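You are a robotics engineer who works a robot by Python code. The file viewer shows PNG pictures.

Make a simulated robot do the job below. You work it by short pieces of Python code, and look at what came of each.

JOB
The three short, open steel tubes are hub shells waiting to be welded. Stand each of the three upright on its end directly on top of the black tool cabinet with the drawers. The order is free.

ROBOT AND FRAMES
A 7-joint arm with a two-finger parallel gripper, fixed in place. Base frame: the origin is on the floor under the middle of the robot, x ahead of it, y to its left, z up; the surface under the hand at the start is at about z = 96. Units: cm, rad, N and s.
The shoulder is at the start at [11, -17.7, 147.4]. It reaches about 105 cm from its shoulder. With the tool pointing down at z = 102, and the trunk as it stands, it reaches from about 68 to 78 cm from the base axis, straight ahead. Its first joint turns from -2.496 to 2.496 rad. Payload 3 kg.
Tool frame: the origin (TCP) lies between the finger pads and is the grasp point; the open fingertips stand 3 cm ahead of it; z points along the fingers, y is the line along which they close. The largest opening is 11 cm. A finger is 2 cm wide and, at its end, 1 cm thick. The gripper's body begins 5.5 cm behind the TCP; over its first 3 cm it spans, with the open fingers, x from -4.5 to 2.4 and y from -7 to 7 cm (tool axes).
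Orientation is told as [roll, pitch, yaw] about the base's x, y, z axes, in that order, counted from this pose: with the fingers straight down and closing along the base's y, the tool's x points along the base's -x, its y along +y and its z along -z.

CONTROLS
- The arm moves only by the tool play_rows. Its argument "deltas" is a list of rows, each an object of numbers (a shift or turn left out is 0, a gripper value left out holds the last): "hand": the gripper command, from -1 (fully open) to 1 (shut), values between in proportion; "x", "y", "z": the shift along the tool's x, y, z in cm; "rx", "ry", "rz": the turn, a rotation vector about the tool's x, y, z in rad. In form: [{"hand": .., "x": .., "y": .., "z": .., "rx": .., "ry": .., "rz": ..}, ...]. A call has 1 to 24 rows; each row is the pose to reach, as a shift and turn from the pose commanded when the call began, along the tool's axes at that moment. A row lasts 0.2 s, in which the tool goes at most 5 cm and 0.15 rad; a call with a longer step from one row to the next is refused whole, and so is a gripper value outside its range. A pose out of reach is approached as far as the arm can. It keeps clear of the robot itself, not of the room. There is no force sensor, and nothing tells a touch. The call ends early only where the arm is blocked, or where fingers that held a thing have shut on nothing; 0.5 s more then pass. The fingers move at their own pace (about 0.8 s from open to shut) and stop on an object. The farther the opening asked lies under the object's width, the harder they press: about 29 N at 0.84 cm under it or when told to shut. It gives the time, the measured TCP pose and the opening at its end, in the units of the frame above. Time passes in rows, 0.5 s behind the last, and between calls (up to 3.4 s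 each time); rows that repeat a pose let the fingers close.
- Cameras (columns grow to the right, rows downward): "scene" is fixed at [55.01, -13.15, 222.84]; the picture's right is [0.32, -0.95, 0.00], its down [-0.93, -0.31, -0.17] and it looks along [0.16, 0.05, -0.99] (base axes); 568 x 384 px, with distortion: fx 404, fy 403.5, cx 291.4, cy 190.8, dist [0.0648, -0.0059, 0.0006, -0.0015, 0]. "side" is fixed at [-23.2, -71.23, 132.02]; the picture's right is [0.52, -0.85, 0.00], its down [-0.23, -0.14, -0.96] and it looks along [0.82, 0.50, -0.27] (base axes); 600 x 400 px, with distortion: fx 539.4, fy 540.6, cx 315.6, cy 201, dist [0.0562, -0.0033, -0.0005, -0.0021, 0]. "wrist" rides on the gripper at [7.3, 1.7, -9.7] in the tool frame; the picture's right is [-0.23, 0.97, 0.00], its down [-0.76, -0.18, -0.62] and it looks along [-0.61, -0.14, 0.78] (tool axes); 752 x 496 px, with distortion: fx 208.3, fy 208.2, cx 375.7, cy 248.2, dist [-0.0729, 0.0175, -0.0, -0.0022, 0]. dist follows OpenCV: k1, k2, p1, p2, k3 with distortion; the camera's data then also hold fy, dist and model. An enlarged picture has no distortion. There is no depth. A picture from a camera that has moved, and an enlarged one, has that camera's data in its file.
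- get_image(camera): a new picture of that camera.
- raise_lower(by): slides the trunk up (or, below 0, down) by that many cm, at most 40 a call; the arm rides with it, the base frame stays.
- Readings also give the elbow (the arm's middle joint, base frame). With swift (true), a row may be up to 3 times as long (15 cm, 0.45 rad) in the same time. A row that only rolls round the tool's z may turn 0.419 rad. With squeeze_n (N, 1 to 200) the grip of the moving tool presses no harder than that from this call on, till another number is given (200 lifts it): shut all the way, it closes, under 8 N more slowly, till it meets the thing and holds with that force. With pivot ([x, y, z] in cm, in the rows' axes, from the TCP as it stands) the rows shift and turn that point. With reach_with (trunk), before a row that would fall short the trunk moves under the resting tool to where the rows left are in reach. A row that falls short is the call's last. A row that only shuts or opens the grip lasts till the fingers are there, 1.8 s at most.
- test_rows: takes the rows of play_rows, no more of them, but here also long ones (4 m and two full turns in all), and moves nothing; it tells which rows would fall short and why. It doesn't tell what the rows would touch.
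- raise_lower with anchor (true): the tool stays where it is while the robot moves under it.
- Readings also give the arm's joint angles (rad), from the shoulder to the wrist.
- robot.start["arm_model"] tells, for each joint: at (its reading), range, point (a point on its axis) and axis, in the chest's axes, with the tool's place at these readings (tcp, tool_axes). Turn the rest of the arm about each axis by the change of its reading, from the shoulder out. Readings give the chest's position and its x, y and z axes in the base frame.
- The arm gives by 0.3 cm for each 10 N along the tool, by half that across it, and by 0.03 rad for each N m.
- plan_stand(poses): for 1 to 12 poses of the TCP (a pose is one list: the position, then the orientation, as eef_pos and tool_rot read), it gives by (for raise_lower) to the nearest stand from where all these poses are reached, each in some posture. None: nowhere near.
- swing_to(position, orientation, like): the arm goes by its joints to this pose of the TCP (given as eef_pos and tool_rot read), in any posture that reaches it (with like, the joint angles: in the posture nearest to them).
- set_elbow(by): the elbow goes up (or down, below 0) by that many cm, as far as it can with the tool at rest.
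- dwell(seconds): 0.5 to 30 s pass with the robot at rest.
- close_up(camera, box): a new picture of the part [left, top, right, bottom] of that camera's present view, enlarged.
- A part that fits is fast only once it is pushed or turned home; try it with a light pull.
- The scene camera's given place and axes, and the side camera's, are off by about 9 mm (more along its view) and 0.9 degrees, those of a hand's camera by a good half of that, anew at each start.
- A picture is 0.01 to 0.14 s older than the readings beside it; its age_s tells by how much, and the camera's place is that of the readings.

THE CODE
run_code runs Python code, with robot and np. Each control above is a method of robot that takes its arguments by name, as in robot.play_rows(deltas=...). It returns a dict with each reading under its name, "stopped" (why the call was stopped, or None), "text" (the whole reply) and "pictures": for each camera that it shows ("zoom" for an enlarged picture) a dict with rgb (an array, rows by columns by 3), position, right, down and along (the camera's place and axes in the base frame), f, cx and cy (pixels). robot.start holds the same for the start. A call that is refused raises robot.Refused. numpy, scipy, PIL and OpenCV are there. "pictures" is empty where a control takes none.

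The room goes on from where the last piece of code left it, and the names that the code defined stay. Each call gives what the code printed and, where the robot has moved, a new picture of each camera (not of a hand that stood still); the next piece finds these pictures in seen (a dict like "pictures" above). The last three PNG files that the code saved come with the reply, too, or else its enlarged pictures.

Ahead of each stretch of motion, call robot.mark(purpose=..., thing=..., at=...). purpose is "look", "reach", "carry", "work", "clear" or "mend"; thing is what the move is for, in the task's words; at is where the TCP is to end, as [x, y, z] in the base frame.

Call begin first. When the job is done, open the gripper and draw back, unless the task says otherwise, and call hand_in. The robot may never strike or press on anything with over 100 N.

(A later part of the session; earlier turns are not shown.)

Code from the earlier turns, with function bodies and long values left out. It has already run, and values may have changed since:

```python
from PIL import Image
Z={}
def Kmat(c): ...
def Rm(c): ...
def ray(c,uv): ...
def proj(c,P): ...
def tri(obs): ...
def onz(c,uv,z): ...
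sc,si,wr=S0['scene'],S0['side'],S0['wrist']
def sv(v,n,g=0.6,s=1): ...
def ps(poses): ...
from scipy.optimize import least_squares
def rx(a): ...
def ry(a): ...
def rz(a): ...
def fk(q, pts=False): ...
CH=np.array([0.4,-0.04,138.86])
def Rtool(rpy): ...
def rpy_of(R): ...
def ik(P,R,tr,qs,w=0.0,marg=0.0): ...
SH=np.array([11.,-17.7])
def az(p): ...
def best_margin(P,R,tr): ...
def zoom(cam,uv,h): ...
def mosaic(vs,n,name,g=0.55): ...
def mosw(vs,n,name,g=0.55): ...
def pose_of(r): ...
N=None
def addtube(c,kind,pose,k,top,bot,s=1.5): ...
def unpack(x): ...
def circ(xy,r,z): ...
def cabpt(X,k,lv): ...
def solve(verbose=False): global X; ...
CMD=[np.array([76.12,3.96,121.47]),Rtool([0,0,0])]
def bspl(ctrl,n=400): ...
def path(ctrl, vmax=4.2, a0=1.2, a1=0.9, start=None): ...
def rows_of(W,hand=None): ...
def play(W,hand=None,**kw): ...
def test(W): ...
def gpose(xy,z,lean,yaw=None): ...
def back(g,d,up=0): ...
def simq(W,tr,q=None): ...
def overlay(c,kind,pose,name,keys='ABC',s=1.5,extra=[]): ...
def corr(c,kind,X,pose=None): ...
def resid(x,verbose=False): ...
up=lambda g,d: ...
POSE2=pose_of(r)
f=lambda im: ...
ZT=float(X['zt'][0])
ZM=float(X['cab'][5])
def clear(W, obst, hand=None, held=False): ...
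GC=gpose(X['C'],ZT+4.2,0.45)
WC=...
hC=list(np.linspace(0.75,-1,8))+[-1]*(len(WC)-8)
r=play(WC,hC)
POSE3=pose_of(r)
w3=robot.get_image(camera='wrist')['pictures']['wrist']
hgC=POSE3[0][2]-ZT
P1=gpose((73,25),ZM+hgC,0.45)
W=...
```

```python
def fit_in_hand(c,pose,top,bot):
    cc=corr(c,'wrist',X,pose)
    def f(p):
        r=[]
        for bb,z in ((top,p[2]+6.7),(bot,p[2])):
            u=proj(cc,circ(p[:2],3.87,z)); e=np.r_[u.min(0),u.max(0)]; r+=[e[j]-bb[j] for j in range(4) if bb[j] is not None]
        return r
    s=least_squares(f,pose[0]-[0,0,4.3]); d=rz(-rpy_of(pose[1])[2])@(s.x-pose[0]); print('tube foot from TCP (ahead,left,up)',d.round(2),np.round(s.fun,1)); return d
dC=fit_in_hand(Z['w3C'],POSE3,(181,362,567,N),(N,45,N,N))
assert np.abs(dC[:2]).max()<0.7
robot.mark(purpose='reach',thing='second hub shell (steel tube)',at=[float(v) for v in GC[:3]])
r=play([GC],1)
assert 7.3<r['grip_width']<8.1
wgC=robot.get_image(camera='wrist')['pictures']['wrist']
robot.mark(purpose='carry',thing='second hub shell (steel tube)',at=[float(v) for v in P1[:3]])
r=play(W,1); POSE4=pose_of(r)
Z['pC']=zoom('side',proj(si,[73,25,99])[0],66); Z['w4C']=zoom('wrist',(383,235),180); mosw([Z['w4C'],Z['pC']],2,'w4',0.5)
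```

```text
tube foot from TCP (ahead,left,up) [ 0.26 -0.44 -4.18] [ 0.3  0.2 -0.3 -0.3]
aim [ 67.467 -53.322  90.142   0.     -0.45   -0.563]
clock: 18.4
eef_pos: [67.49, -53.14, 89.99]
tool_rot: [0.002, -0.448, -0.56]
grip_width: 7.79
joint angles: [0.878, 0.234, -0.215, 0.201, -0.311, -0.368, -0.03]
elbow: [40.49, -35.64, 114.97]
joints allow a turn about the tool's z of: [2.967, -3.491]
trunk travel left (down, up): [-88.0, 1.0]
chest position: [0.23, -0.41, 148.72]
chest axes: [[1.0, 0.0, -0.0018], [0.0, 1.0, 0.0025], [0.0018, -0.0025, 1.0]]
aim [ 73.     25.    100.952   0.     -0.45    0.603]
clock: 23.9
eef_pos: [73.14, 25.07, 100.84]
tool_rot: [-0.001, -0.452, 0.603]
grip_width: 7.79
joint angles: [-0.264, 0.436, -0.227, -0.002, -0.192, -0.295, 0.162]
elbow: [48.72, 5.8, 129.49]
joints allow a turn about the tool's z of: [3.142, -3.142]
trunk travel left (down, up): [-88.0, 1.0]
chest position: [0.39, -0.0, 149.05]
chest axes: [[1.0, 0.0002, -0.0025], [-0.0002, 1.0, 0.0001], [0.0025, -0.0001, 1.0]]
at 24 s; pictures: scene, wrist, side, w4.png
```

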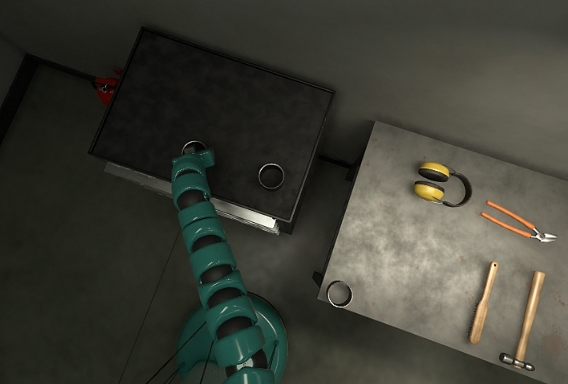

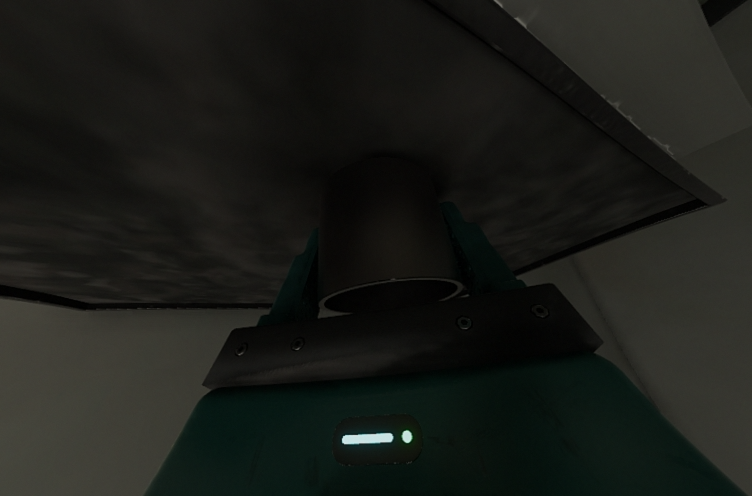

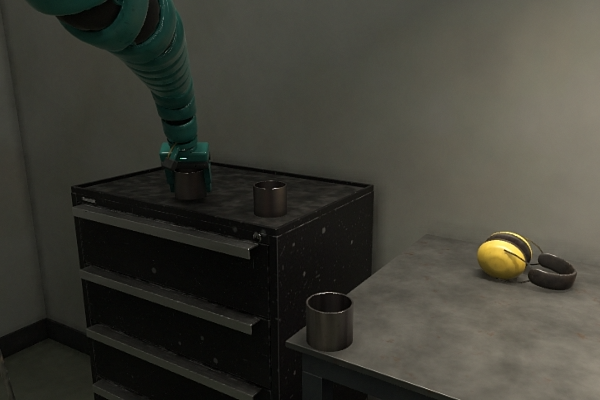

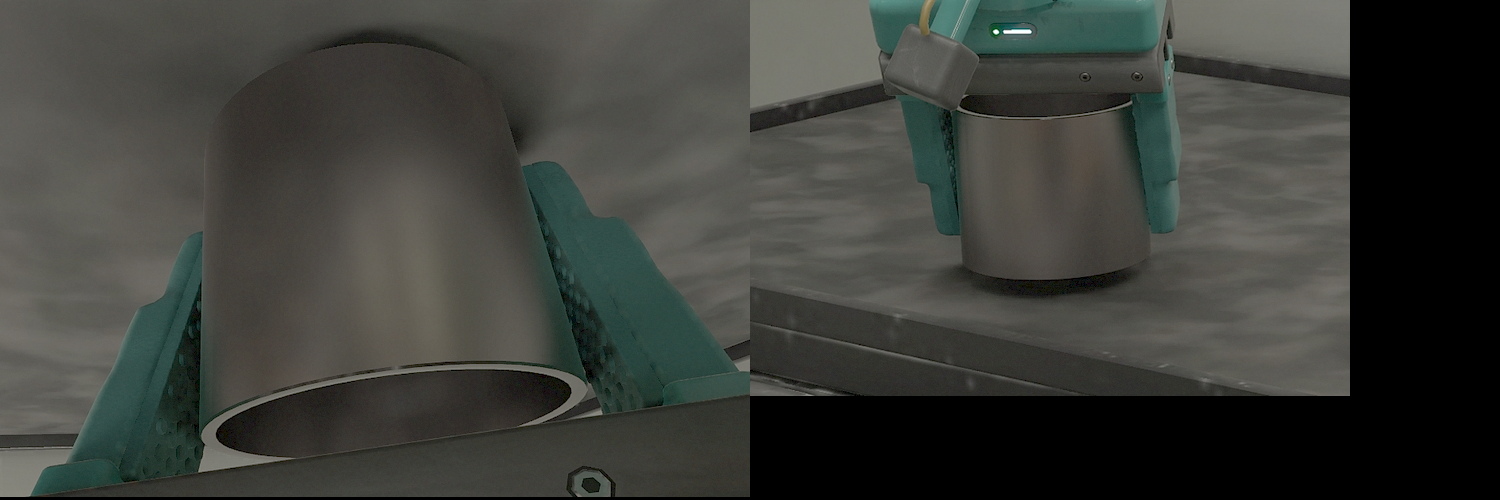

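```python
d=fit_in_hand(Z['w4C'],POSE4,(200,360,589,N),(N,42,N,N))
gap=POSE4[0][2]+d[2]-ZM; print('gap',gap)
cur=np.r_[CMD[0],rpy_of(CMD[1])]; dn=gap+0.08
robot.mark(purpose='carry',thing='second hub shell (steel tube)',at=[73,25,float(cur[2]-dn)])
r=play([up(cur,-0.5*dn),up(cur,-0.85*dn),up(cur,-dn)],1)
cur=np.r_[CMD[0],rpy_of(CMD[1])]
robot.mark(purpose='clear',thing='second hub shell (steel tube)',at=[73,24,108])
r=play([cur],-1); POSE5=pose_of(r)
C2=POSE5[0][:2]+(rz(cur[5])@d)[:2]
for lean in (0.3,0.4):
    GA=gpose(X['A'],ZT+4.3,lean); HA=back(GA,2,5)
    WA=path([back(cur,1,7),gpose((73,20),111,0.44),gpose((73,-2),110.5,lean),gpose((58,-22),105,lean),gpose(X['A']+[1,0.3],100,lean),HA],vmax=4.8,a0=1.4,a1=1.0)
    clear(WA,{'B2':(X['B2'],ZM),'C2':(C2,ZM),'A':(X['A'],ZT)}); q=simq(np.vstack([WA,GA]),10); print((fk(q,True)[2]+CH+[0,0,10]).round(0).T); test(np.vstack([WA,GA]))
```

```text
tube foot from TCP (ahead,left,up) [ 0.34  0.12 -4.11] [ 0.6  0.5 -0.6 -0.7]
gap 0.8695851652005757
aim [ 73.     25.    100.002   0.     -0.45    0.603]
clock: 25.0
eef_pos: [73.2, 24.96, 99.93]
tool_rot: [0.001, -0.452, 0.603]
grip_width: 7.79
joint angles: [-0.318, 0.436, -0.19, -0.003, -0.166, -0.286, 0.138]
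elbow: [49.17, 6.0, 128.87]
joints allow a turn about the tool's z of: [3.142, -3.142]
trunk travel left (down, up): [-88.0, 1.0]
chest position: [0.37, -0.01, 149.06]
chest axes: [[1.0, -0.0001, -0.0023], [0.0001, 1.0, 0.0001], [0.0023, -0.0001, 1.0]]
aim [ 73.     25.    100.002  -0.     -0.45    0.603]
clock: 25.7
eef_pos: [73.29, 25.08, 99.94]
tool_rot: [0.001, -0.451, 0.603]
grip_width: 10.99
joint angles: [-0.339, 0.436, -0.175, -0.005, -0.15, -0.284, 0.127]
elbow: [49.23, 6.48, 129.03]
joints allow a turn about the tool's z of: [3.142, -3.142]
trunk travel left (down, up): [-88.0, 1.0]
chest position: [0.36, -0.01, 149.05]
chest axes: [[1.0, 0.0, -0.0022], [0.0, 1.0, 0.0002], [0.0022, -0.0002, 1.0]]
20 rows {'B2': (4.0, 8.75), 'C2': (1.0, 1.75), 'A': (2.1, 19.0), 'rimR': (6.3, 11.75), 'rimF': (5.6, 0.0), 'handle': (7.4, 0.0)}
[ 72.96  24.96 100.91  -0.    -0.45   0.6 ] r 75.2 [-0.29  0.4  -0.21  0.07 -0.2  -0.35  0.11] 0.0 low 123.0
[ 72.87  24.75 103.09  -0.    -0.45   0.6 ] r 75.0 [-0.28  0.38 -0.22  0.11 -0.22 -0.39  0.08] 0.0 low 125.0
[ 72.79  23.83 106.44  -0.    -0.45   0.59] r 74.5 [-0.27  0.36 -0.24  0.17 -0.25 -0.45  0.05] 0.0 low 127.0
[ 72.84  20.57 109.43  -0.    -0.43   0.55] r 72.7 [-0.26  0.33 -0.24  0.24 -0.27 -0.52  0.  ] 0.0 low 126.0
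[ 72.93  16.04 110.32  -0.    -0.41   0.49] r 70.5 [-0.25  0.31 -0.22  0.29 -0.29 -0.57 -0.04] 0.0 low 124.0
[ 72.86  11.42 110.56  -0.    -0.39   0.43] r 68.4 [-0.24  0.29 -0.2   0.33 -0.29 -0.61 -0.06] 0.0 low 123.0
[ 72.47   6.81 110.47  -0.    -0.36   0.36] r 66.2 [-0.22  0.27 -0.18  0.37 -0.29 -0.64 -0.08] 0.0 low 122.0
[ 71.65   2.27 110.14  -0.    -0.34   0.3 ] r 63.9 [-0.19  0.25 -0.16  0.4  -0.29 -0.67 -0.09] 0.0 low 120.0
[ 70.33  -2.13 109.6    0.    -0.32   0.23] r 61.3 [-0.09  0.23 -0.25  0.42 -0.47 -0.68 -0.18] 0.01 low 120.0
[ 68.47  -6.31 108.88   0.    -0.31   0.17] r 58.6 [-0.    0.2  -0.33  0.45 -0.65 -0.68 -0.28] 0.01 low 119.0
[ 66.21 -10.25 108.     0.    -0.3    0.1 ] r 55.7 [ 0.04  0.17 -0.37  0.48 -0.78 -0.68 -0.37] 0.0 low 119.0
[ 63.67 -13.99 107.     0.    -0.3    0.04] r 52.8 [ 0.05  0.15 -0.39  0.51 -0.85 -0.68 -0.44] 0.0 low 118.0
[ 60.91 -17.53 105.87   0.    -0.3   -0.03] r 49.9 [ 0.07  0.12 -0.39  0.54 -0.9  -0.68 -0.5 ] 0.0 low 118.0
[ 58.   -20.9  104.62   0.    -0.3   -0.1 ] r 47.1 [ 0.08  0.09 -0.39  0.57 -0.91 -0.68 -0.53] 0.0 low 117.0
[ 54.98 -24.12 103.21   0.    -0.3   -0.17] r 44.4 [ 0.11  0.07 -0.38  0.6  -0.9  -0.68 -0.56] 0.0 low 115.0
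[ 52.09 -26.91 101.67   0.    -0.3   -0.24] r 42.1 [ 0.15  0.04 -0.38  0.62 -0.88 -0.67 -0.57] 0.0 low 115.0
[ 49.78 -28.88 100.17   0.    -0.3   -0.29] r 40.4 [ 0.2   0.02 -0.39  0.63 -0.86 -0.66 -0.59] 0.0 low 114.0
[ 48.13 -30.04  98.78   0.    -0.3   -0.32] r 39.1 [ 0.23 -0.   -0.4   0.63 -0.85 -0.64 -0.59] 0.0 low 114.0
[ 47.2  -30.48  97.66   0.    -0.3   -0.34] r 38.4 [ 0.26 -0.01 -0.41  0.63 -0.83 -0.63 -0.6 ] 0.0 low 114.0
[ 46.88 -30.55  97.15   0.    -0.3   -0.34] r 38.1 [ 0.27 -0.02 -0.41  0.63 -0.83 -0.62 -0.6 ] 0.0 low 113.0
[ 47.44 -30.75  90.24   0.    -0.3   -0.34] r 38.7 [ 0.47 -0.05 -0.43  0.55 -0.72 -0.53 -0.59] 0.0 low 112.0
[[ 11.  11.  11.  10.   9.  10.  12.  16.  22.  28.  31.  34.  38.  42.  43.  47.]
 [-18. -18. -18. -17. -17. -14.  -9.  -7.  -7. -11. -16. -21. -25. -29. -29. -31.]
 [157. 149. 142. 136. 129. 124. 119. 115. 113. 112. 114. 115. 114. 109. 104.  91.]]
every row is in reach
20 rows {'B2': (4.0, 8.5), 'C2': (1.0, 1.75), 'A': (2.1, 18.75), 'rimR': (6.3, 11.75), 'rimF': (5.6, 0.0), 'handle': (7.4, 0.0)}
[ 72.96  24.96 100.91  -0.    -0.45   0.6 ] r 75.2 [-0.29  0.4  -0.21  0.07 -0.2  -0.35  0.11] 0.0 low 123.0
[ 72.87  24.75 103.1   -0.    -0.45   0.6 ] r 75.0 [-0.28  0.38 -0.22  0.11 -0.22 -0.39  0.08] 0.0 low 125.0
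[ 72.79  23.83 106.46  -0.    -0.45   0.59] r 74.4 [-0.27  0.36 -0.24  0.17 -0.25 -0.45  0.05] 0.0 low 127.0
[ 72.84  20.55 109.44  -0.    -0.44   0.55] r 72.7 [-0.26  0.33 -0.24  0.24 -0.28 -0.52 -0.  ] 0.0 low 125.0
[ 72.93  16.01 110.32  -0.    -0.43   0.49] r 70.5 [-0.26  0.3  -0.22  0.3  -0.29 -0.57 -0.04] 0.0 low 124.0
[ 72.86  11.39 110.56  -0.    -0.42   0.43] r 68.4 [-0.25  0.28 -0.2   0.34 -0.3  -0.6  -0.07] 0.0 low 122.0
[ 72.46   6.77 110.47  -0.    -0.42   0.36] r 66.2 [-0.23  0.25 -0.18  0.38 -0.3  -0.63 -0.09] 0.0 low 121.0
[ 71.64   2.22 110.13  -0.    -0.41   0.3 ] r 63.8 [-0.2   0.23 -0.16  0.42 -0.29 -0.65 -0.11] 0.0 low 119.0
[ 70.31  -2.18 109.59   0.    -0.41   0.23] r 61.3 [-0.18  0.21 -0.14  0.46 -0.29 -0.67 -0.12] 0.0 low 118.0
[ 68.45  -6.36 108.86   0.    -0.4    0.17] r 58.6 [-0.11  0.18 -0.21  0.49 -0.44 -0.68 -0.21] 0.01 low 117.0
[ 66.18 -10.31 107.99   0.    -0.4    0.1 ] r 55.7 [-0.06  0.15 -0.26  0.52 -0.57 -0.68 -0.3 ] 0.01 low 116.0
[ 63.63 -14.04 106.98   0.    -0.4    0.04] r 52.8 [-0.03  0.12 -0.29  0.55 -0.65 -0.68 -0.37] 0.0 low 116.0
[ 60.86 -17.59 105.85   0.    -0.4   -0.03] r 49.9 [-0.    0.09 -0.3   0.57 -0.69 -0.68 -0.41] 0.0 low 115.0
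[ 57.94 -20.96 104.59   0.    -0.4   -0.1 ] r 47.1 [ 0.03  0.06 -0.29  0.6  -0.69 -0.68 -0.43] 0.0 low 114.0
[ 54.92 -24.18 103.18   0.    -0.4   -0.17] r 44.4 [ 0.07  0.03 -0.29  0.62 -0.68 -0.68 -0.44] 0.0 low 113.0
[ 52.01 -26.97 101.63   0.    -0.4   -0.24] r 42.0 [ 0.12  0.01 -0.3   0.64 -0.66 -0.66 -0.46] 0.0 low 112.0
[ 49.68 -28.91 100.12   0.    -0.4   -0.29] r 40.3 [ 0.17 -0.02 -0.31  0.65 -0.65 -0.65 -0.47] 0.0 low 112.0
[ 48.   -30.03  98.7    0.    -0.4   -0.32] r 39.0 [ 0.21 -0.03 -0.35  0.65 -0.68 -0.62 -0.52] 0.02 low 112.0
[ 47.04 -30.43  97.59   0.    -0.4   -0.34] r 38.2 [ 0.23 -0.05 -0.36  0.64 -0.67 -0.61 -0.52] 0.0 low 112.0
[ 46.71 -30.48  97.08   0.    -0.4   -0.34] r 37.9 [ 0.24 -0.05 -0.36  0.64 -0.66 -0.6  -0.53] 0.0 low 112.0
[ 47.44 -30.75  90.24   0.    -0.4   -0.34] r 38.7 [ 0.44 -0.07 -0.37  0.57 -0.56 -0.51 -0.54] 0.0 low 110.0
[[ 11.  11.  11.  10.   9.   8.   9.  13.  19.  25.  28.  32.  36.  40.  42.  47.]
 [-18. -18. -17. -17. -16. -14.  -9.  -7.  -8. -11. -16. -20. -25. -28. -29. -31.]
 [157. 149. 142. 136. 130. 124. 119. 114. 111. 110. 112. 114. 113. 109. 103.  91.]]
every row is in reach
at 26 s; pictures: scene, wrist, side
```

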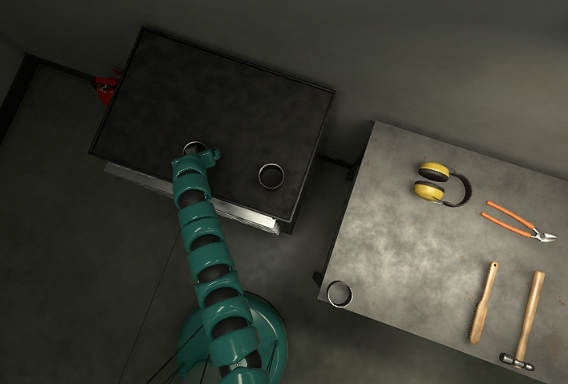

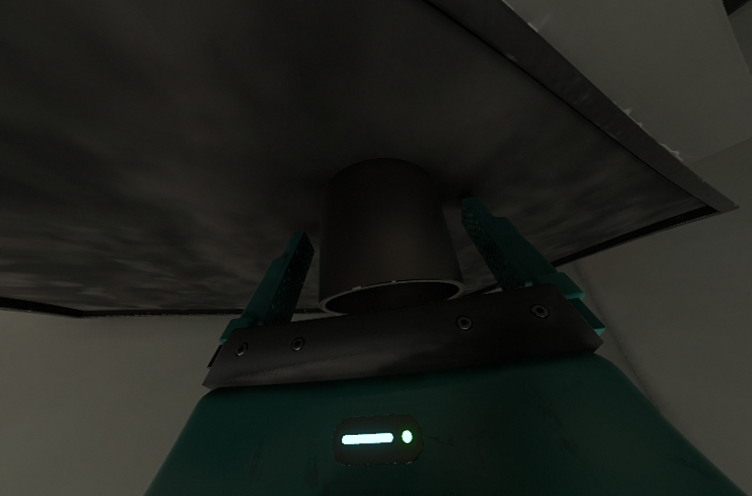

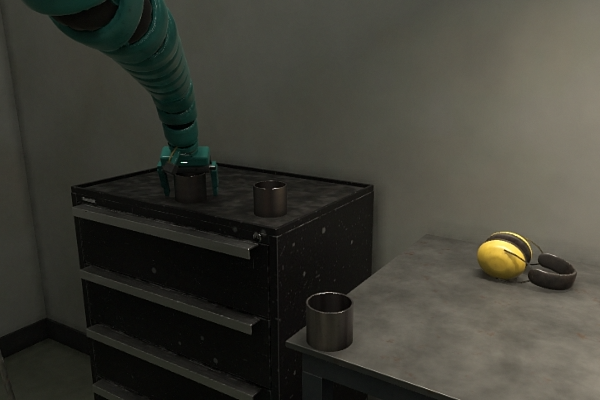

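```python
lean=0.35
GA=gpose(X['A'],ZT+4.3,lean); HA=back(GA,2,5)
WA=path([up(cur,4),back(cur,0.5,9),gpose((73,19),111,0.44),gpose((73,-2),110.5,0.38),gpose((58,-22),105,lean),gpose(X['A']+[1.5,0.5],99.5,lean),HA],vmax=4.6,a0=1.4,a1=1.0)
clear(WA,{'B2':(X['B2'],ZM),'C2':(C2,ZM),'A':(X['A'],ZT)})
t=robot.test_rows(deltas=rows_of(np.vstack([WA,GA])))['text']; print(t); assert 'every row' in t
robot.mark(purpose='reach',thing='third hub shell (steel tube)',at=[float(v) for v in GA[:3]])
r=play(WA,-1); POSE6=pose_of(r)
Z['w6A']=zoom('wrist',(380,180),150); Z['scC2']=zoom('scene',(194,152),64); Z['siC2']=zoom('side',proj(si,[73,25,99])[0],66)
mosw([Z['w6A'],Z['scC2'],Z['siC2']],2,'w6',0.5)
```

```text
21 rows {'B2': (4.1, 9.0), 'C2': (1.4, 1.75), 'A': (2.1, 19.5), 'rimR': (6.2, 12.75), 'rimF': (5.5, 0.0), 'handle': (7.4, 0.0)}
every row is in reach
aim [ 46.793 -30.514  97.12    0.     -0.35   -0.344]
clock: 31.3
eef_pos: [46.89, -30.55, 97.05]
tool_rot: [0.001, -0.355, -0.342]
grip_width: 10.99
joint angles: [0.281, -0.026, -0.527, 0.627, -0.93, -0.555, -0.728]
elbow: [28.34, -8.47, 116.51]
joints allow a turn about the tool's z of: [3.84, -3.84]
trunk travel left (down, up): [-88.0, 1.0]
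chest position: [0.18, -0.24, 148.68]
chest axes: [[1.0, 0.0, -0.0009], [0.0, 1.0, 0.0013], [0.0009, -0.0013, 1.0]]
at 31 s; pictures: scene, wrist, side, w6.png
```

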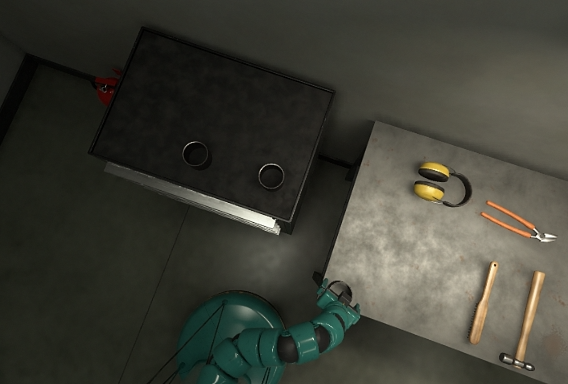

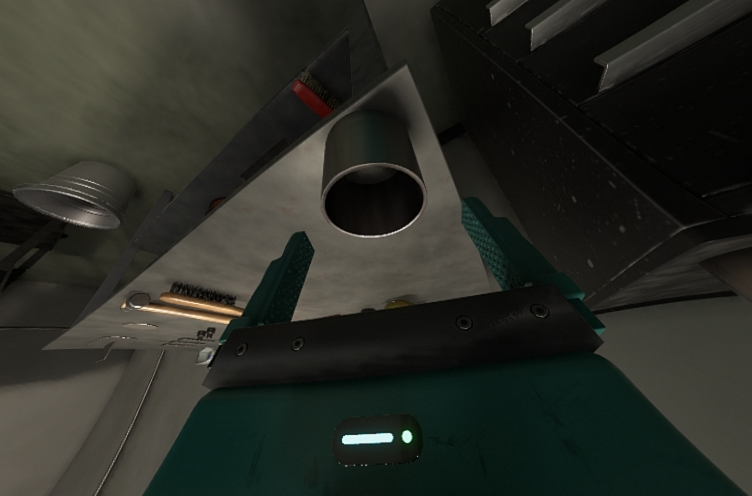

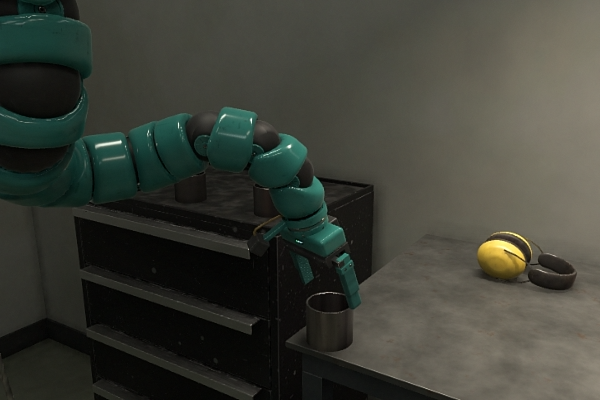

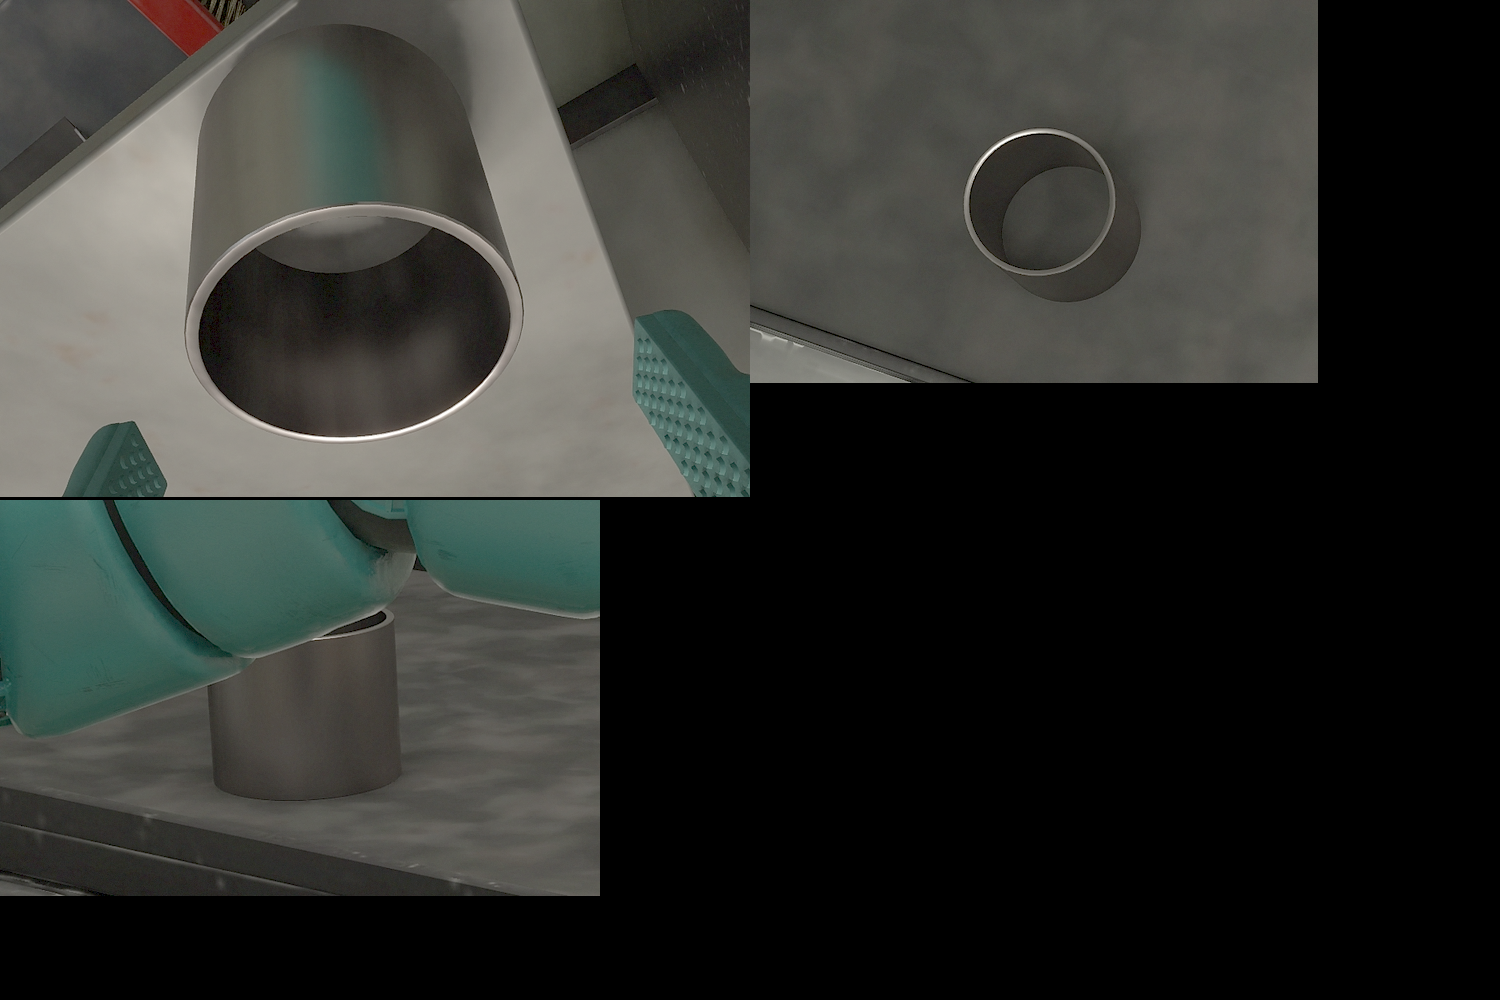

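```python
dA=fit_in_hand(Z['w6A'],POSE6,(185,202,524,444),(N,24,N,N))
footA=POSE6[0]+rz(rpy_of(POSE6[1])[2])@dA; print(footA, X['A'],ZT)
C2=onz(corr(Z['scC2'],'scene',X),(289.5,202),ZM+6.7)[:2]; print('C2',C2)
CMD[0]=POSE6[0].copy()
GA=gpose(footA[:2],(footA[2]+ZT)/2+4.25,lean)
WG=path([GA],vmax=2.5)
mid=(C2+X['B2'])/2
P2=gpose(mid,ZM+4.25,lean); print(P2,np.linalg.norm(mid-SH))
W=path([up(GA,7),gpose((55,-25),104,lean),gpose((68,-10),111,lean),gpose((73.5,9),112,lean),up(P2,9),up(P2,1.0)],vmax=4.0,a0=1.3,a1=1.0,start=GA)
ob={'B2':(X['B2'],ZM),'C2':(C2,ZM)}
clear(np.vstack([W,P2]),ob,held=True); clear([P2,up(P2,4),up(P2,8)],ob)
q=simq(np.vstack([WG,W,P2]),10); test(np.vstack([WG[-1:],W[1:],P2]))
```

```text
tube foot from TCP (ahead,left,up) [  0.49  -0.25 -11.04] [-0.1  0.9  0.1 -0.7 -0.6]
[ 47.27026331 -30.95427098  86.00699343] [ 47.43906624 -30.74558249] 85.9416442571041
C2 [73.43 25.15]
[ 73.93617322  13.11328553 100.11318381   0.          -0.35         0.45528965] 70.07439236654479
22 rows {'B2': (1.9, 21.0), 'C2': (2.9, 18.0), 'rimR': (7.2, 8.25), 'rimF': (6.0, 19.25), 'handle': (6.6, 21.0)}
3 rows {'B2': (0.9, 0.0), 'C2': (1.5, 0.0), 'rimR': (14.7, 0.0), 'rimF': (6.7, 0.0), 'handle': (8.2, 0.0)}
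[ 46.92 -30.58  96.57  -0.    -0.35  -0.34] r 38.2 [ 0.29 -0.03 -0.53  0.62 -0.93 -0.56 -0.72] 0.0 low 116.0
[ 46.99 -30.66  95.24  -0.    -0.35  -0.35] r 38.3 [ 0.34 -0.04 -0.53  0.61 -0.91 -0.54 -0.73] 0.0 low 116.0
[ 47.1  -30.78  93.23  -0.    -0.35  -0.35] r 38.4 [ 0.42 -0.05 -0.54  0.59 -0.87 -0.51 -0.73] 0.0 low 115.0
[ 47.19 -30.87  91.59  -0.    -0.35  -0.35] r 38.5 [ 0.48 -0.06 -0.53  0.57 -0.84 -0.5  -0.73] 0.0 low 115.0
[ 47.25 -30.93  90.59  -0.    -0.35  -0.35] r 38.6 [ 0.52 -0.06 -0.53  0.56 -0.82 -0.49 -0.72] 0.0 low 114.0
[ 47.27 -30.95  90.22   0.    -0.35  -0.35] r 38.6 [ 0.53 -0.06 -0.53  0.55 -0.81 -0.48 -0.72] 0.0 low 114.0
[ 47.29 -30.94  91.07   0.    -0.35  -0.35] r 38.6 [ 0.5  -0.06 -0.53  0.56 -0.83 -0.49 -0.72] 0.0 low 114.0
[ 47.51 -30.77  93.1    0.    -0.35  -0.34] r 38.8 [ 0.43 -0.05 -0.53  0.58 -0.86 -0.51 -0.72] 0.0 low 115.0
[ 48.43 -30.03  96.14   0.    -0.35  -0.32] r 39.4 [ 0.32 -0.02 -0.52  0.6  -0.92 -0.55 -0.71] 0.0 low 116.0
[ 50.29 -28.48  99.15   0.    -0.35  -0.28] r 40.7 [ 0.23  0.01 -0.51  0.62 -0.97 -0.58 -0.69] 0.0 low 117.0
[ 52.61 -26.44 101.48   0.    -0.35  -0.22] r 42.5 [ 0.17  0.04 -0.49  0.61 -1.01 -0.61 -0.68] 0.0 low 117.0
[ 55.09 -24.13 103.37   0.    -0.35  -0.16] r 44.6 [ 0.13  0.06 -0.49  0.6  -1.04 -0.62 -0.66] 0.0 low 118.0
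[ 57.56 -21.64 105.02   0.    -0.35  -0.11] r 46.7 [ 0.11  0.09 -0.49  0.58 -1.05 -0.63 -0.64] 0.0 low 119.0
[ 59.96 -18.98 106.5    0.    -0.35  -0.05] r 49.0 [ 0.1   0.11 -0.5   0.56 -1.06 -0.63 -0.61] 0.0 low 119.0
[ 62.27 -16.15 107.8    0.    -0.35   0.01] r 51.3 [ 0.1   0.13 -0.51  0.53 -1.07 -0.63 -0.58] 0.0 low 120.0
[ 64.44 -13.14 108.93   0.    -0.35   0.06] r 53.6 [ 0.12  0.15 -0.52  0.5  -1.06 -0.63 -0.54] 0.0 low 121.0
[ 66.42  -9.93 109.85   0.    -0.35   0.12] r 56.0 [ 0.14  0.17 -0.53  0.47 -1.04 -0.63 -0.48] 0.0 low 122.0
[ 68.15  -6.54 110.57   0.    -0.35   0.17] r 58.2 [ 0.17  0.18 -0.55  0.43 -1.01 -0.62 -0.42] 0.0 low 123.0
[ 69.65  -3.   111.07   0.    -0.35   0.23] r 60.5 [ 0.2   0.2  -0.56  0.39 -0.96 -0.61 -0.34] 0.0 low 123.0
[ 70.94   0.65 111.33   0.    -0.35   0.28] r 62.7 [ 0.23  0.22 -0.56  0.34 -0.89 -0.6  -0.26] 0.0 low 124.0
[ 72.05   4.36 111.33   0.    -0.35   0.34] r 64.9 [ 0.25  0.25 -0.55  0.3  -0.8  -0.59 -0.16] 0.0 low 125.0
[ 72.99   8.1  110.9    0.    -0.35   0.39] r 67.1 [ 0.25  0.29 -0.53  0.25 -0.67 -0.56 -0.05] 0.0 low 126.0
[ 73.67  11.39 109.13   0.    -0.35   0.43] r 69.1 [ 0.21  0.32 -0.49  0.19 -0.54 -0.53  0.03] 0.01 low 127.0
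[ 73.89  12.73 105.95   0.    -0.35   0.45] r 69.9 [ 0.18  0.34 -0.45  0.16 -0.47 -0.48  0.08] 0.0 low 127.0
[ 73.93  13.05 103.42   0.    -0.35   0.45] r 70.0 [ 0.16  0.34 -0.43  0.14 -0.45 -0.46  0.1 ] 0.0 low 127.0
[ 73.94  13.11 101.81   0.    -0.35   0.46] r 70.1 [ 0.15  0.34 -0.41  0.12 -0.43 -0.44  0.11] 0.0 low 125.0
[ 73.94  13.11 101.11   0.    -0.35   0.46] r 70.1 [ 0.14  0.34 -0.4   0.12 -0.42 -0.43  0.11] 0.0 low 125.0
[ 73.94  13.11 100.11   0.    -0.35   0.46] r 70.1 [ 0.13  0.35 -0.39  0.11 -0.41 -0.42  0.12] 0.0 low 124.0
every row is in reach
at 31 s; pictures: scene, wrist, side
```

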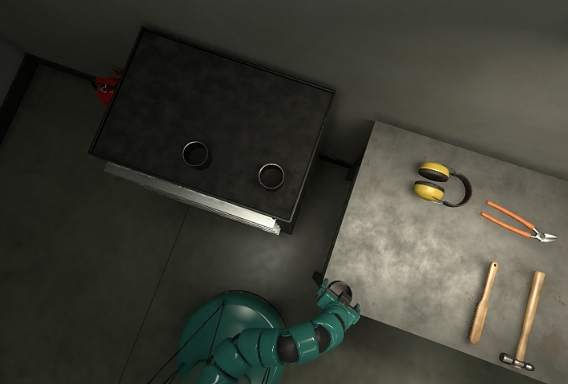

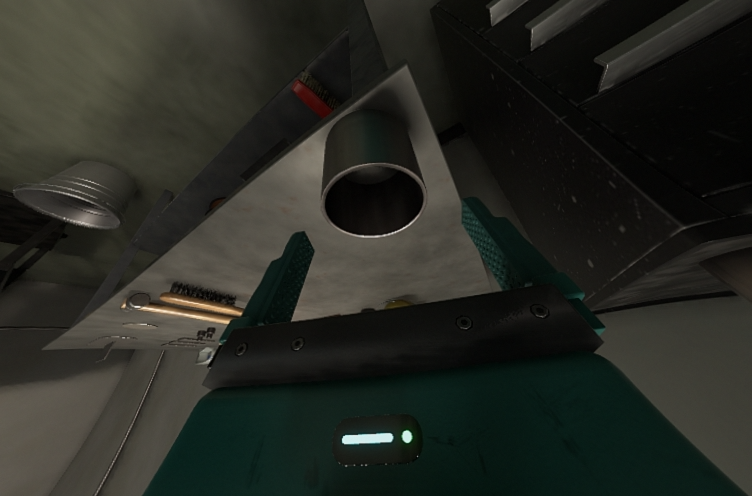

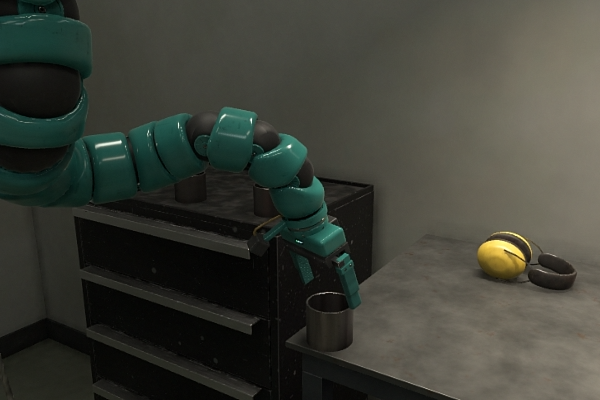

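```python
P2=gpose(mid+[0,0.2],ZM+4.25,lean,0.68)
W=path([up(GA,7),gpose((55,-25),104,lean),gpose((68,-10),111,lean,0.2),gpose((73.5,9),112,lean,0.6),up(P2,9),up(P2,1.0)],vmax=4.0,a0=1.3,a1=1.0,start=GA)
clear(np.vstack([W,P2]),ob,held=True); clear([P2,up(P2,4),up(P2,8)],ob)
t=robot.test_rows(deltas=rows_of(np.vstack([WG[-1:],W[1:],P2])))['text']; print(t); assert 'every row' in t
robot.mark(purpose='reach',thing='third hub shell (steel tube)',at=[float(v) for v in GA[:3]])
r=play(np.vstack([WG,WG[-1]]),[-1]*len(WG)+[1])
assert 7.3<r['grip_width']<8.1 and r['stopped'] is None
robot.mark(purpose='carry',thing='third hub shell (steel tube)',at=[float(v) for v in P2[:3]])
r=play(W,1); POSE7=pose_of(r)
Z['pA']=zoom('side',proj(si,[74,13,99])[0],90); Z['w7A']=zoom('wrist',(383,235),190); mosw([Z['w7A'],Z['pA']],2,'w7',0.5)
```

```text
22 rows {'B2': (1.9, 21.0), 'C2': (3.0, 18.0), 'rimR': (7.2, 8.0), 'rimF': (6.0, 19.25), 'handle': (6.6, 21.0)}
3 rows {'B2': (1.9, 0.0), 'C2': (2.0, 0.0), 'rimR': (15.3, 0.0), 'rimF': (5.6, 0.0), 'handle': (7.1, 0.0)}
every row is in reach
aim [ 47.27  -30.954  90.224   0.     -0.35   -0.35 ]
clock: 34.7
eef_pos: [47.35, -30.89, 90.04]
tool_rot: [0.0, -0.351, -0.353]
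grip_width: 7.67
joint angles: [0.515, -0.063, -0.487, 0.55, -0.752, -0.49, -0.668]
elbow: [27.77, -9.59, 112.8]
joints allow a turn about the tool's z of: [3.84, -3.84]
trunk travel left (down, up): [-88.0, 1.0]
chest position: [0.09, -0.21, 148.86]
chest axes: [[1.0, -0.0001, -0.0006], [0.0001, 1.0, 0.0013], [0.0006, -0.0013, 1.0]]
aim [ 73.936  13.313 101.113   0.     -0.35    0.68 ]
clock: 40.0
eef_pos: [73.92, 13.44, 101.09]
tool_rot: [-0.003, -0.352, 0.676]
grip_width: 7.67
joint angles: [0.199, 0.365, -0.415, 0.08, -0.311, -0.403, -0.106]
elbow: [49.14, -3.16, 127.01]
joints allow a turn about the tool's z of: [3.142, -2.967]
trunk travel left (down, up): [-88.0, 1.0]
chest position: [0.26, -0.14, 148.8]
chest axes: [[1.0, 0.0, -0.0024], [0.0, 1.0, 0.0006], [0.0024, -0.0006, 1.0]]
at 40 s; pictures: scene, wrist, side, w7.png
```

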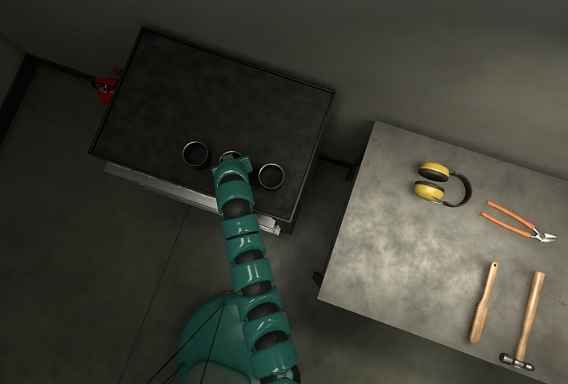

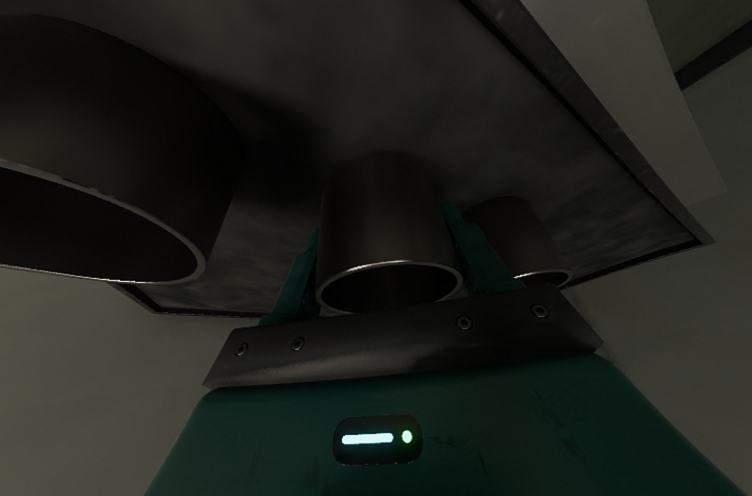

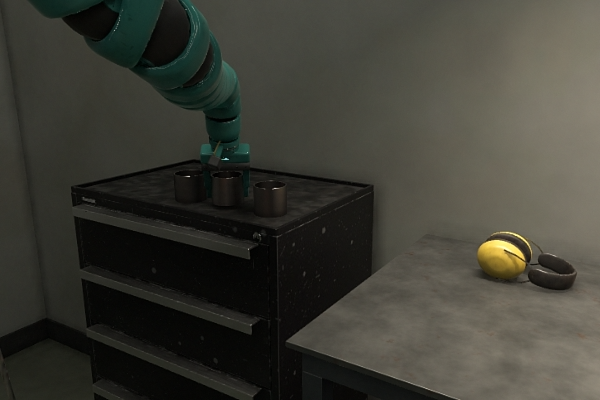

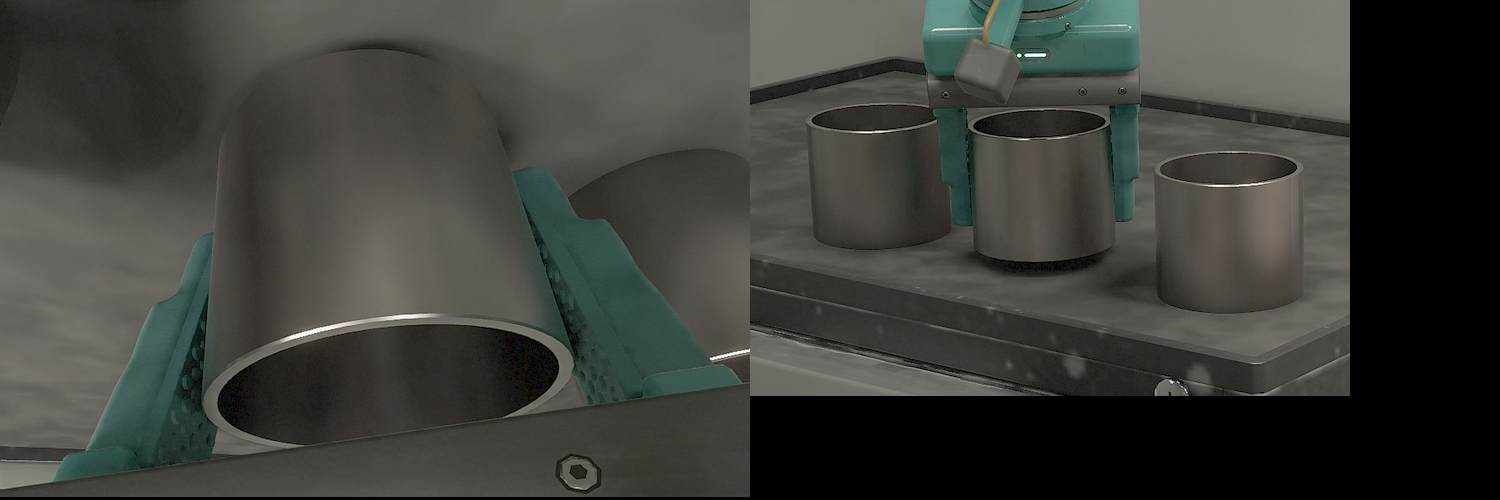

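```python
d=fit_in_hand(Z['w7A'],POSE7,(202,313,575,N),(N,48,N,N))
gap=POSE7[0][2]+d[2]-ZM; print('gap',gap); assert 0.7<gap<1.4
cur=np.r_[CMD[0],rpy_of(CMD[1])]; dn=gap+0.02
low=up(cur,-dn); end=up(low,17)
WR=path([end],vmax=3.5,start=low)
t=robot.test_rows(deltas=rows_of(np.vstack([low,WR])))['text']; print(t); assert 'every row' in t
robot.mark(purpose='carry',thing='third hub shell (steel tube)',at=[float(v) for v in low[:3]])
r=play([up(cur,-0.5*dn),up(cur,-0.85*dn),low],1)
assert r['stopped'] is None
robot.mark(purpose='clear',thing='third hub shell (steel tube)',at=[float(v) for v in end[:3]])
r=play(np.vstack([low,WR]),-1)
Z['f1']=zoom('side',proj(si,[74,13,102])[0],110); Z['f2']=zoom('scene',(233,165),110); Z['f3']=zoom('scene',(450,250),260)
mosaic([Z['f1'],Z['f2']],2,'fin')
now=robot.get_image(camera='scene')['pictures']['scene']
Image.fromarray(np.hstack([sc['rgb'],now['rgb']])).save('ba.png')
```

```text
tube foot from TCP (ahead,left,up) [ 0.26  0.24 -4.38] [ 0.2  0.2 -0.2 -0.4]
gap 0.8452504196116877
every row is in reach
aim [ 73.936  13.313 100.248   0.     -0.35    0.68 ]
clock: 40.8
eef_pos: [73.92, 13.47, 100.31]
tool_rot: [-0.003, -0.352, 0.676]
grip_width: 7.67
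joint angles: [0.182, 0.368, -0.401, 0.073, -0.295, -0.393, -0.105]
elbow: [49.5, -3.32, 126.81]
joints allow a turn about the tool's z of: [3.142, -2.967]
trunk travel left (down, up): [-88.0, 1.0]
chest position: [0.27, -0.14, 148.8]
chest axes: [[1.0, 0.0, -0.0025], [0.0, 1.0, 0.0006], [0.0025, -0.0006, 1.0]]
aim [ 73.936  13.313 117.248   0.     -0.35    0.68 ]
clock: 43.6
eef_pos: [73.84, 13.42, 117.26]
tool_rot: [0.0, -0.353, 0.674]
grip_width: 10.99
joint angles: [0.264, 0.396, -0.508, 0.175, -0.321, -0.559, -0.113]
elbow: [49.29, -2.9, 134.87]
joints allow a turn about the tool's z of: [3.142, -2.967]
trunk travel left (down, up): [-88.0, 1.0]
chest position: [0.22, -0.15, 148.8]
chest axes: [[1.0, 0.0, -0.0021], [0.0, 1.0, 0.0007], [0.0021, -0.0007, 1.0]]
at 44 s; pictures: scene, wrist, side, fin.png, ba.png
```

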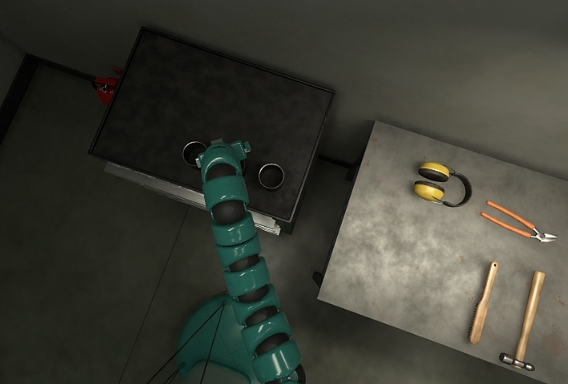

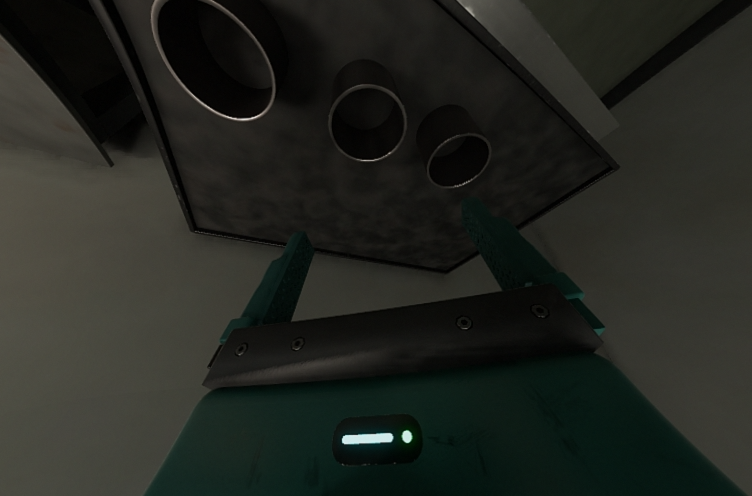

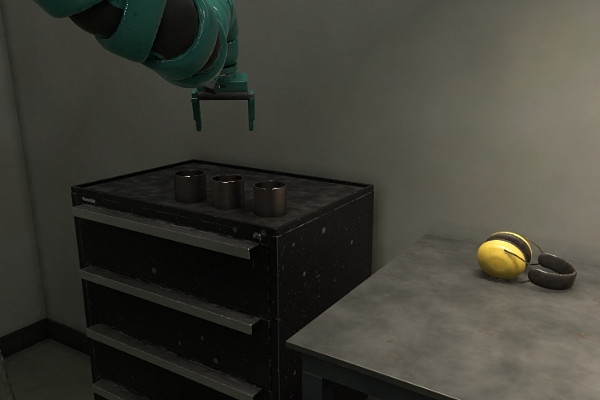

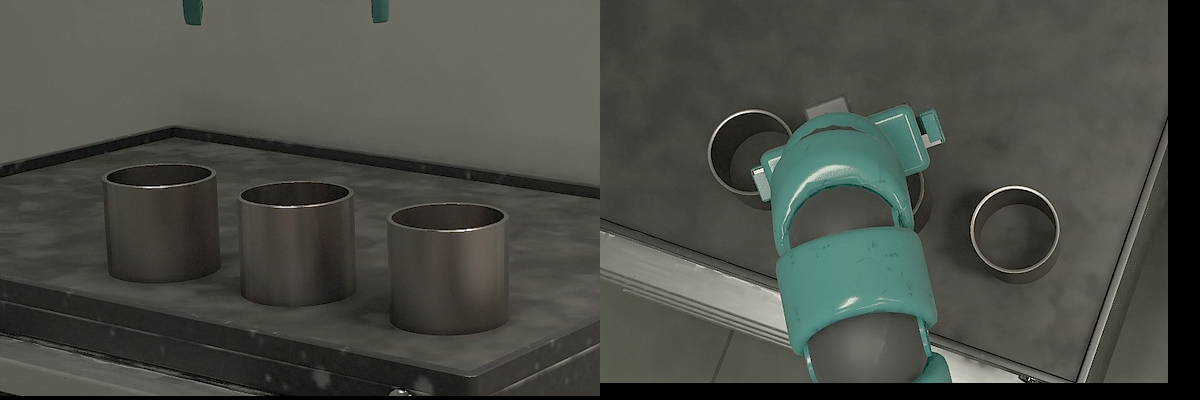

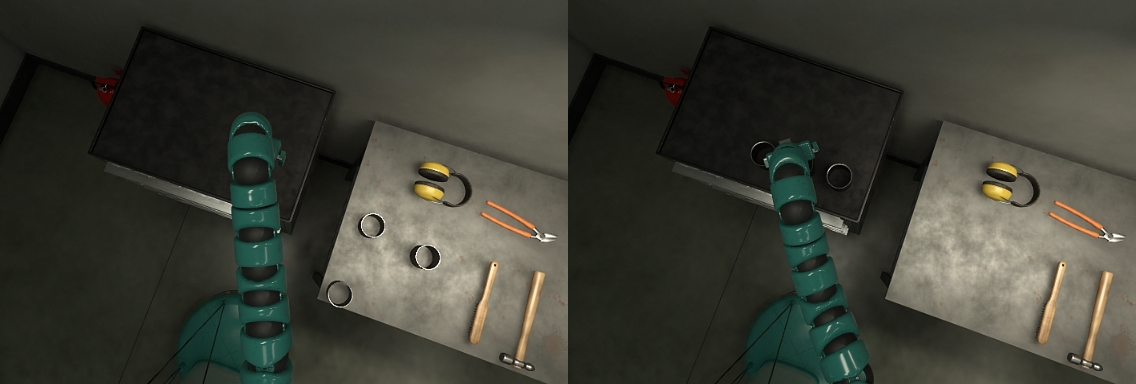

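Request:
hand_in()

```text
Handed in.
```

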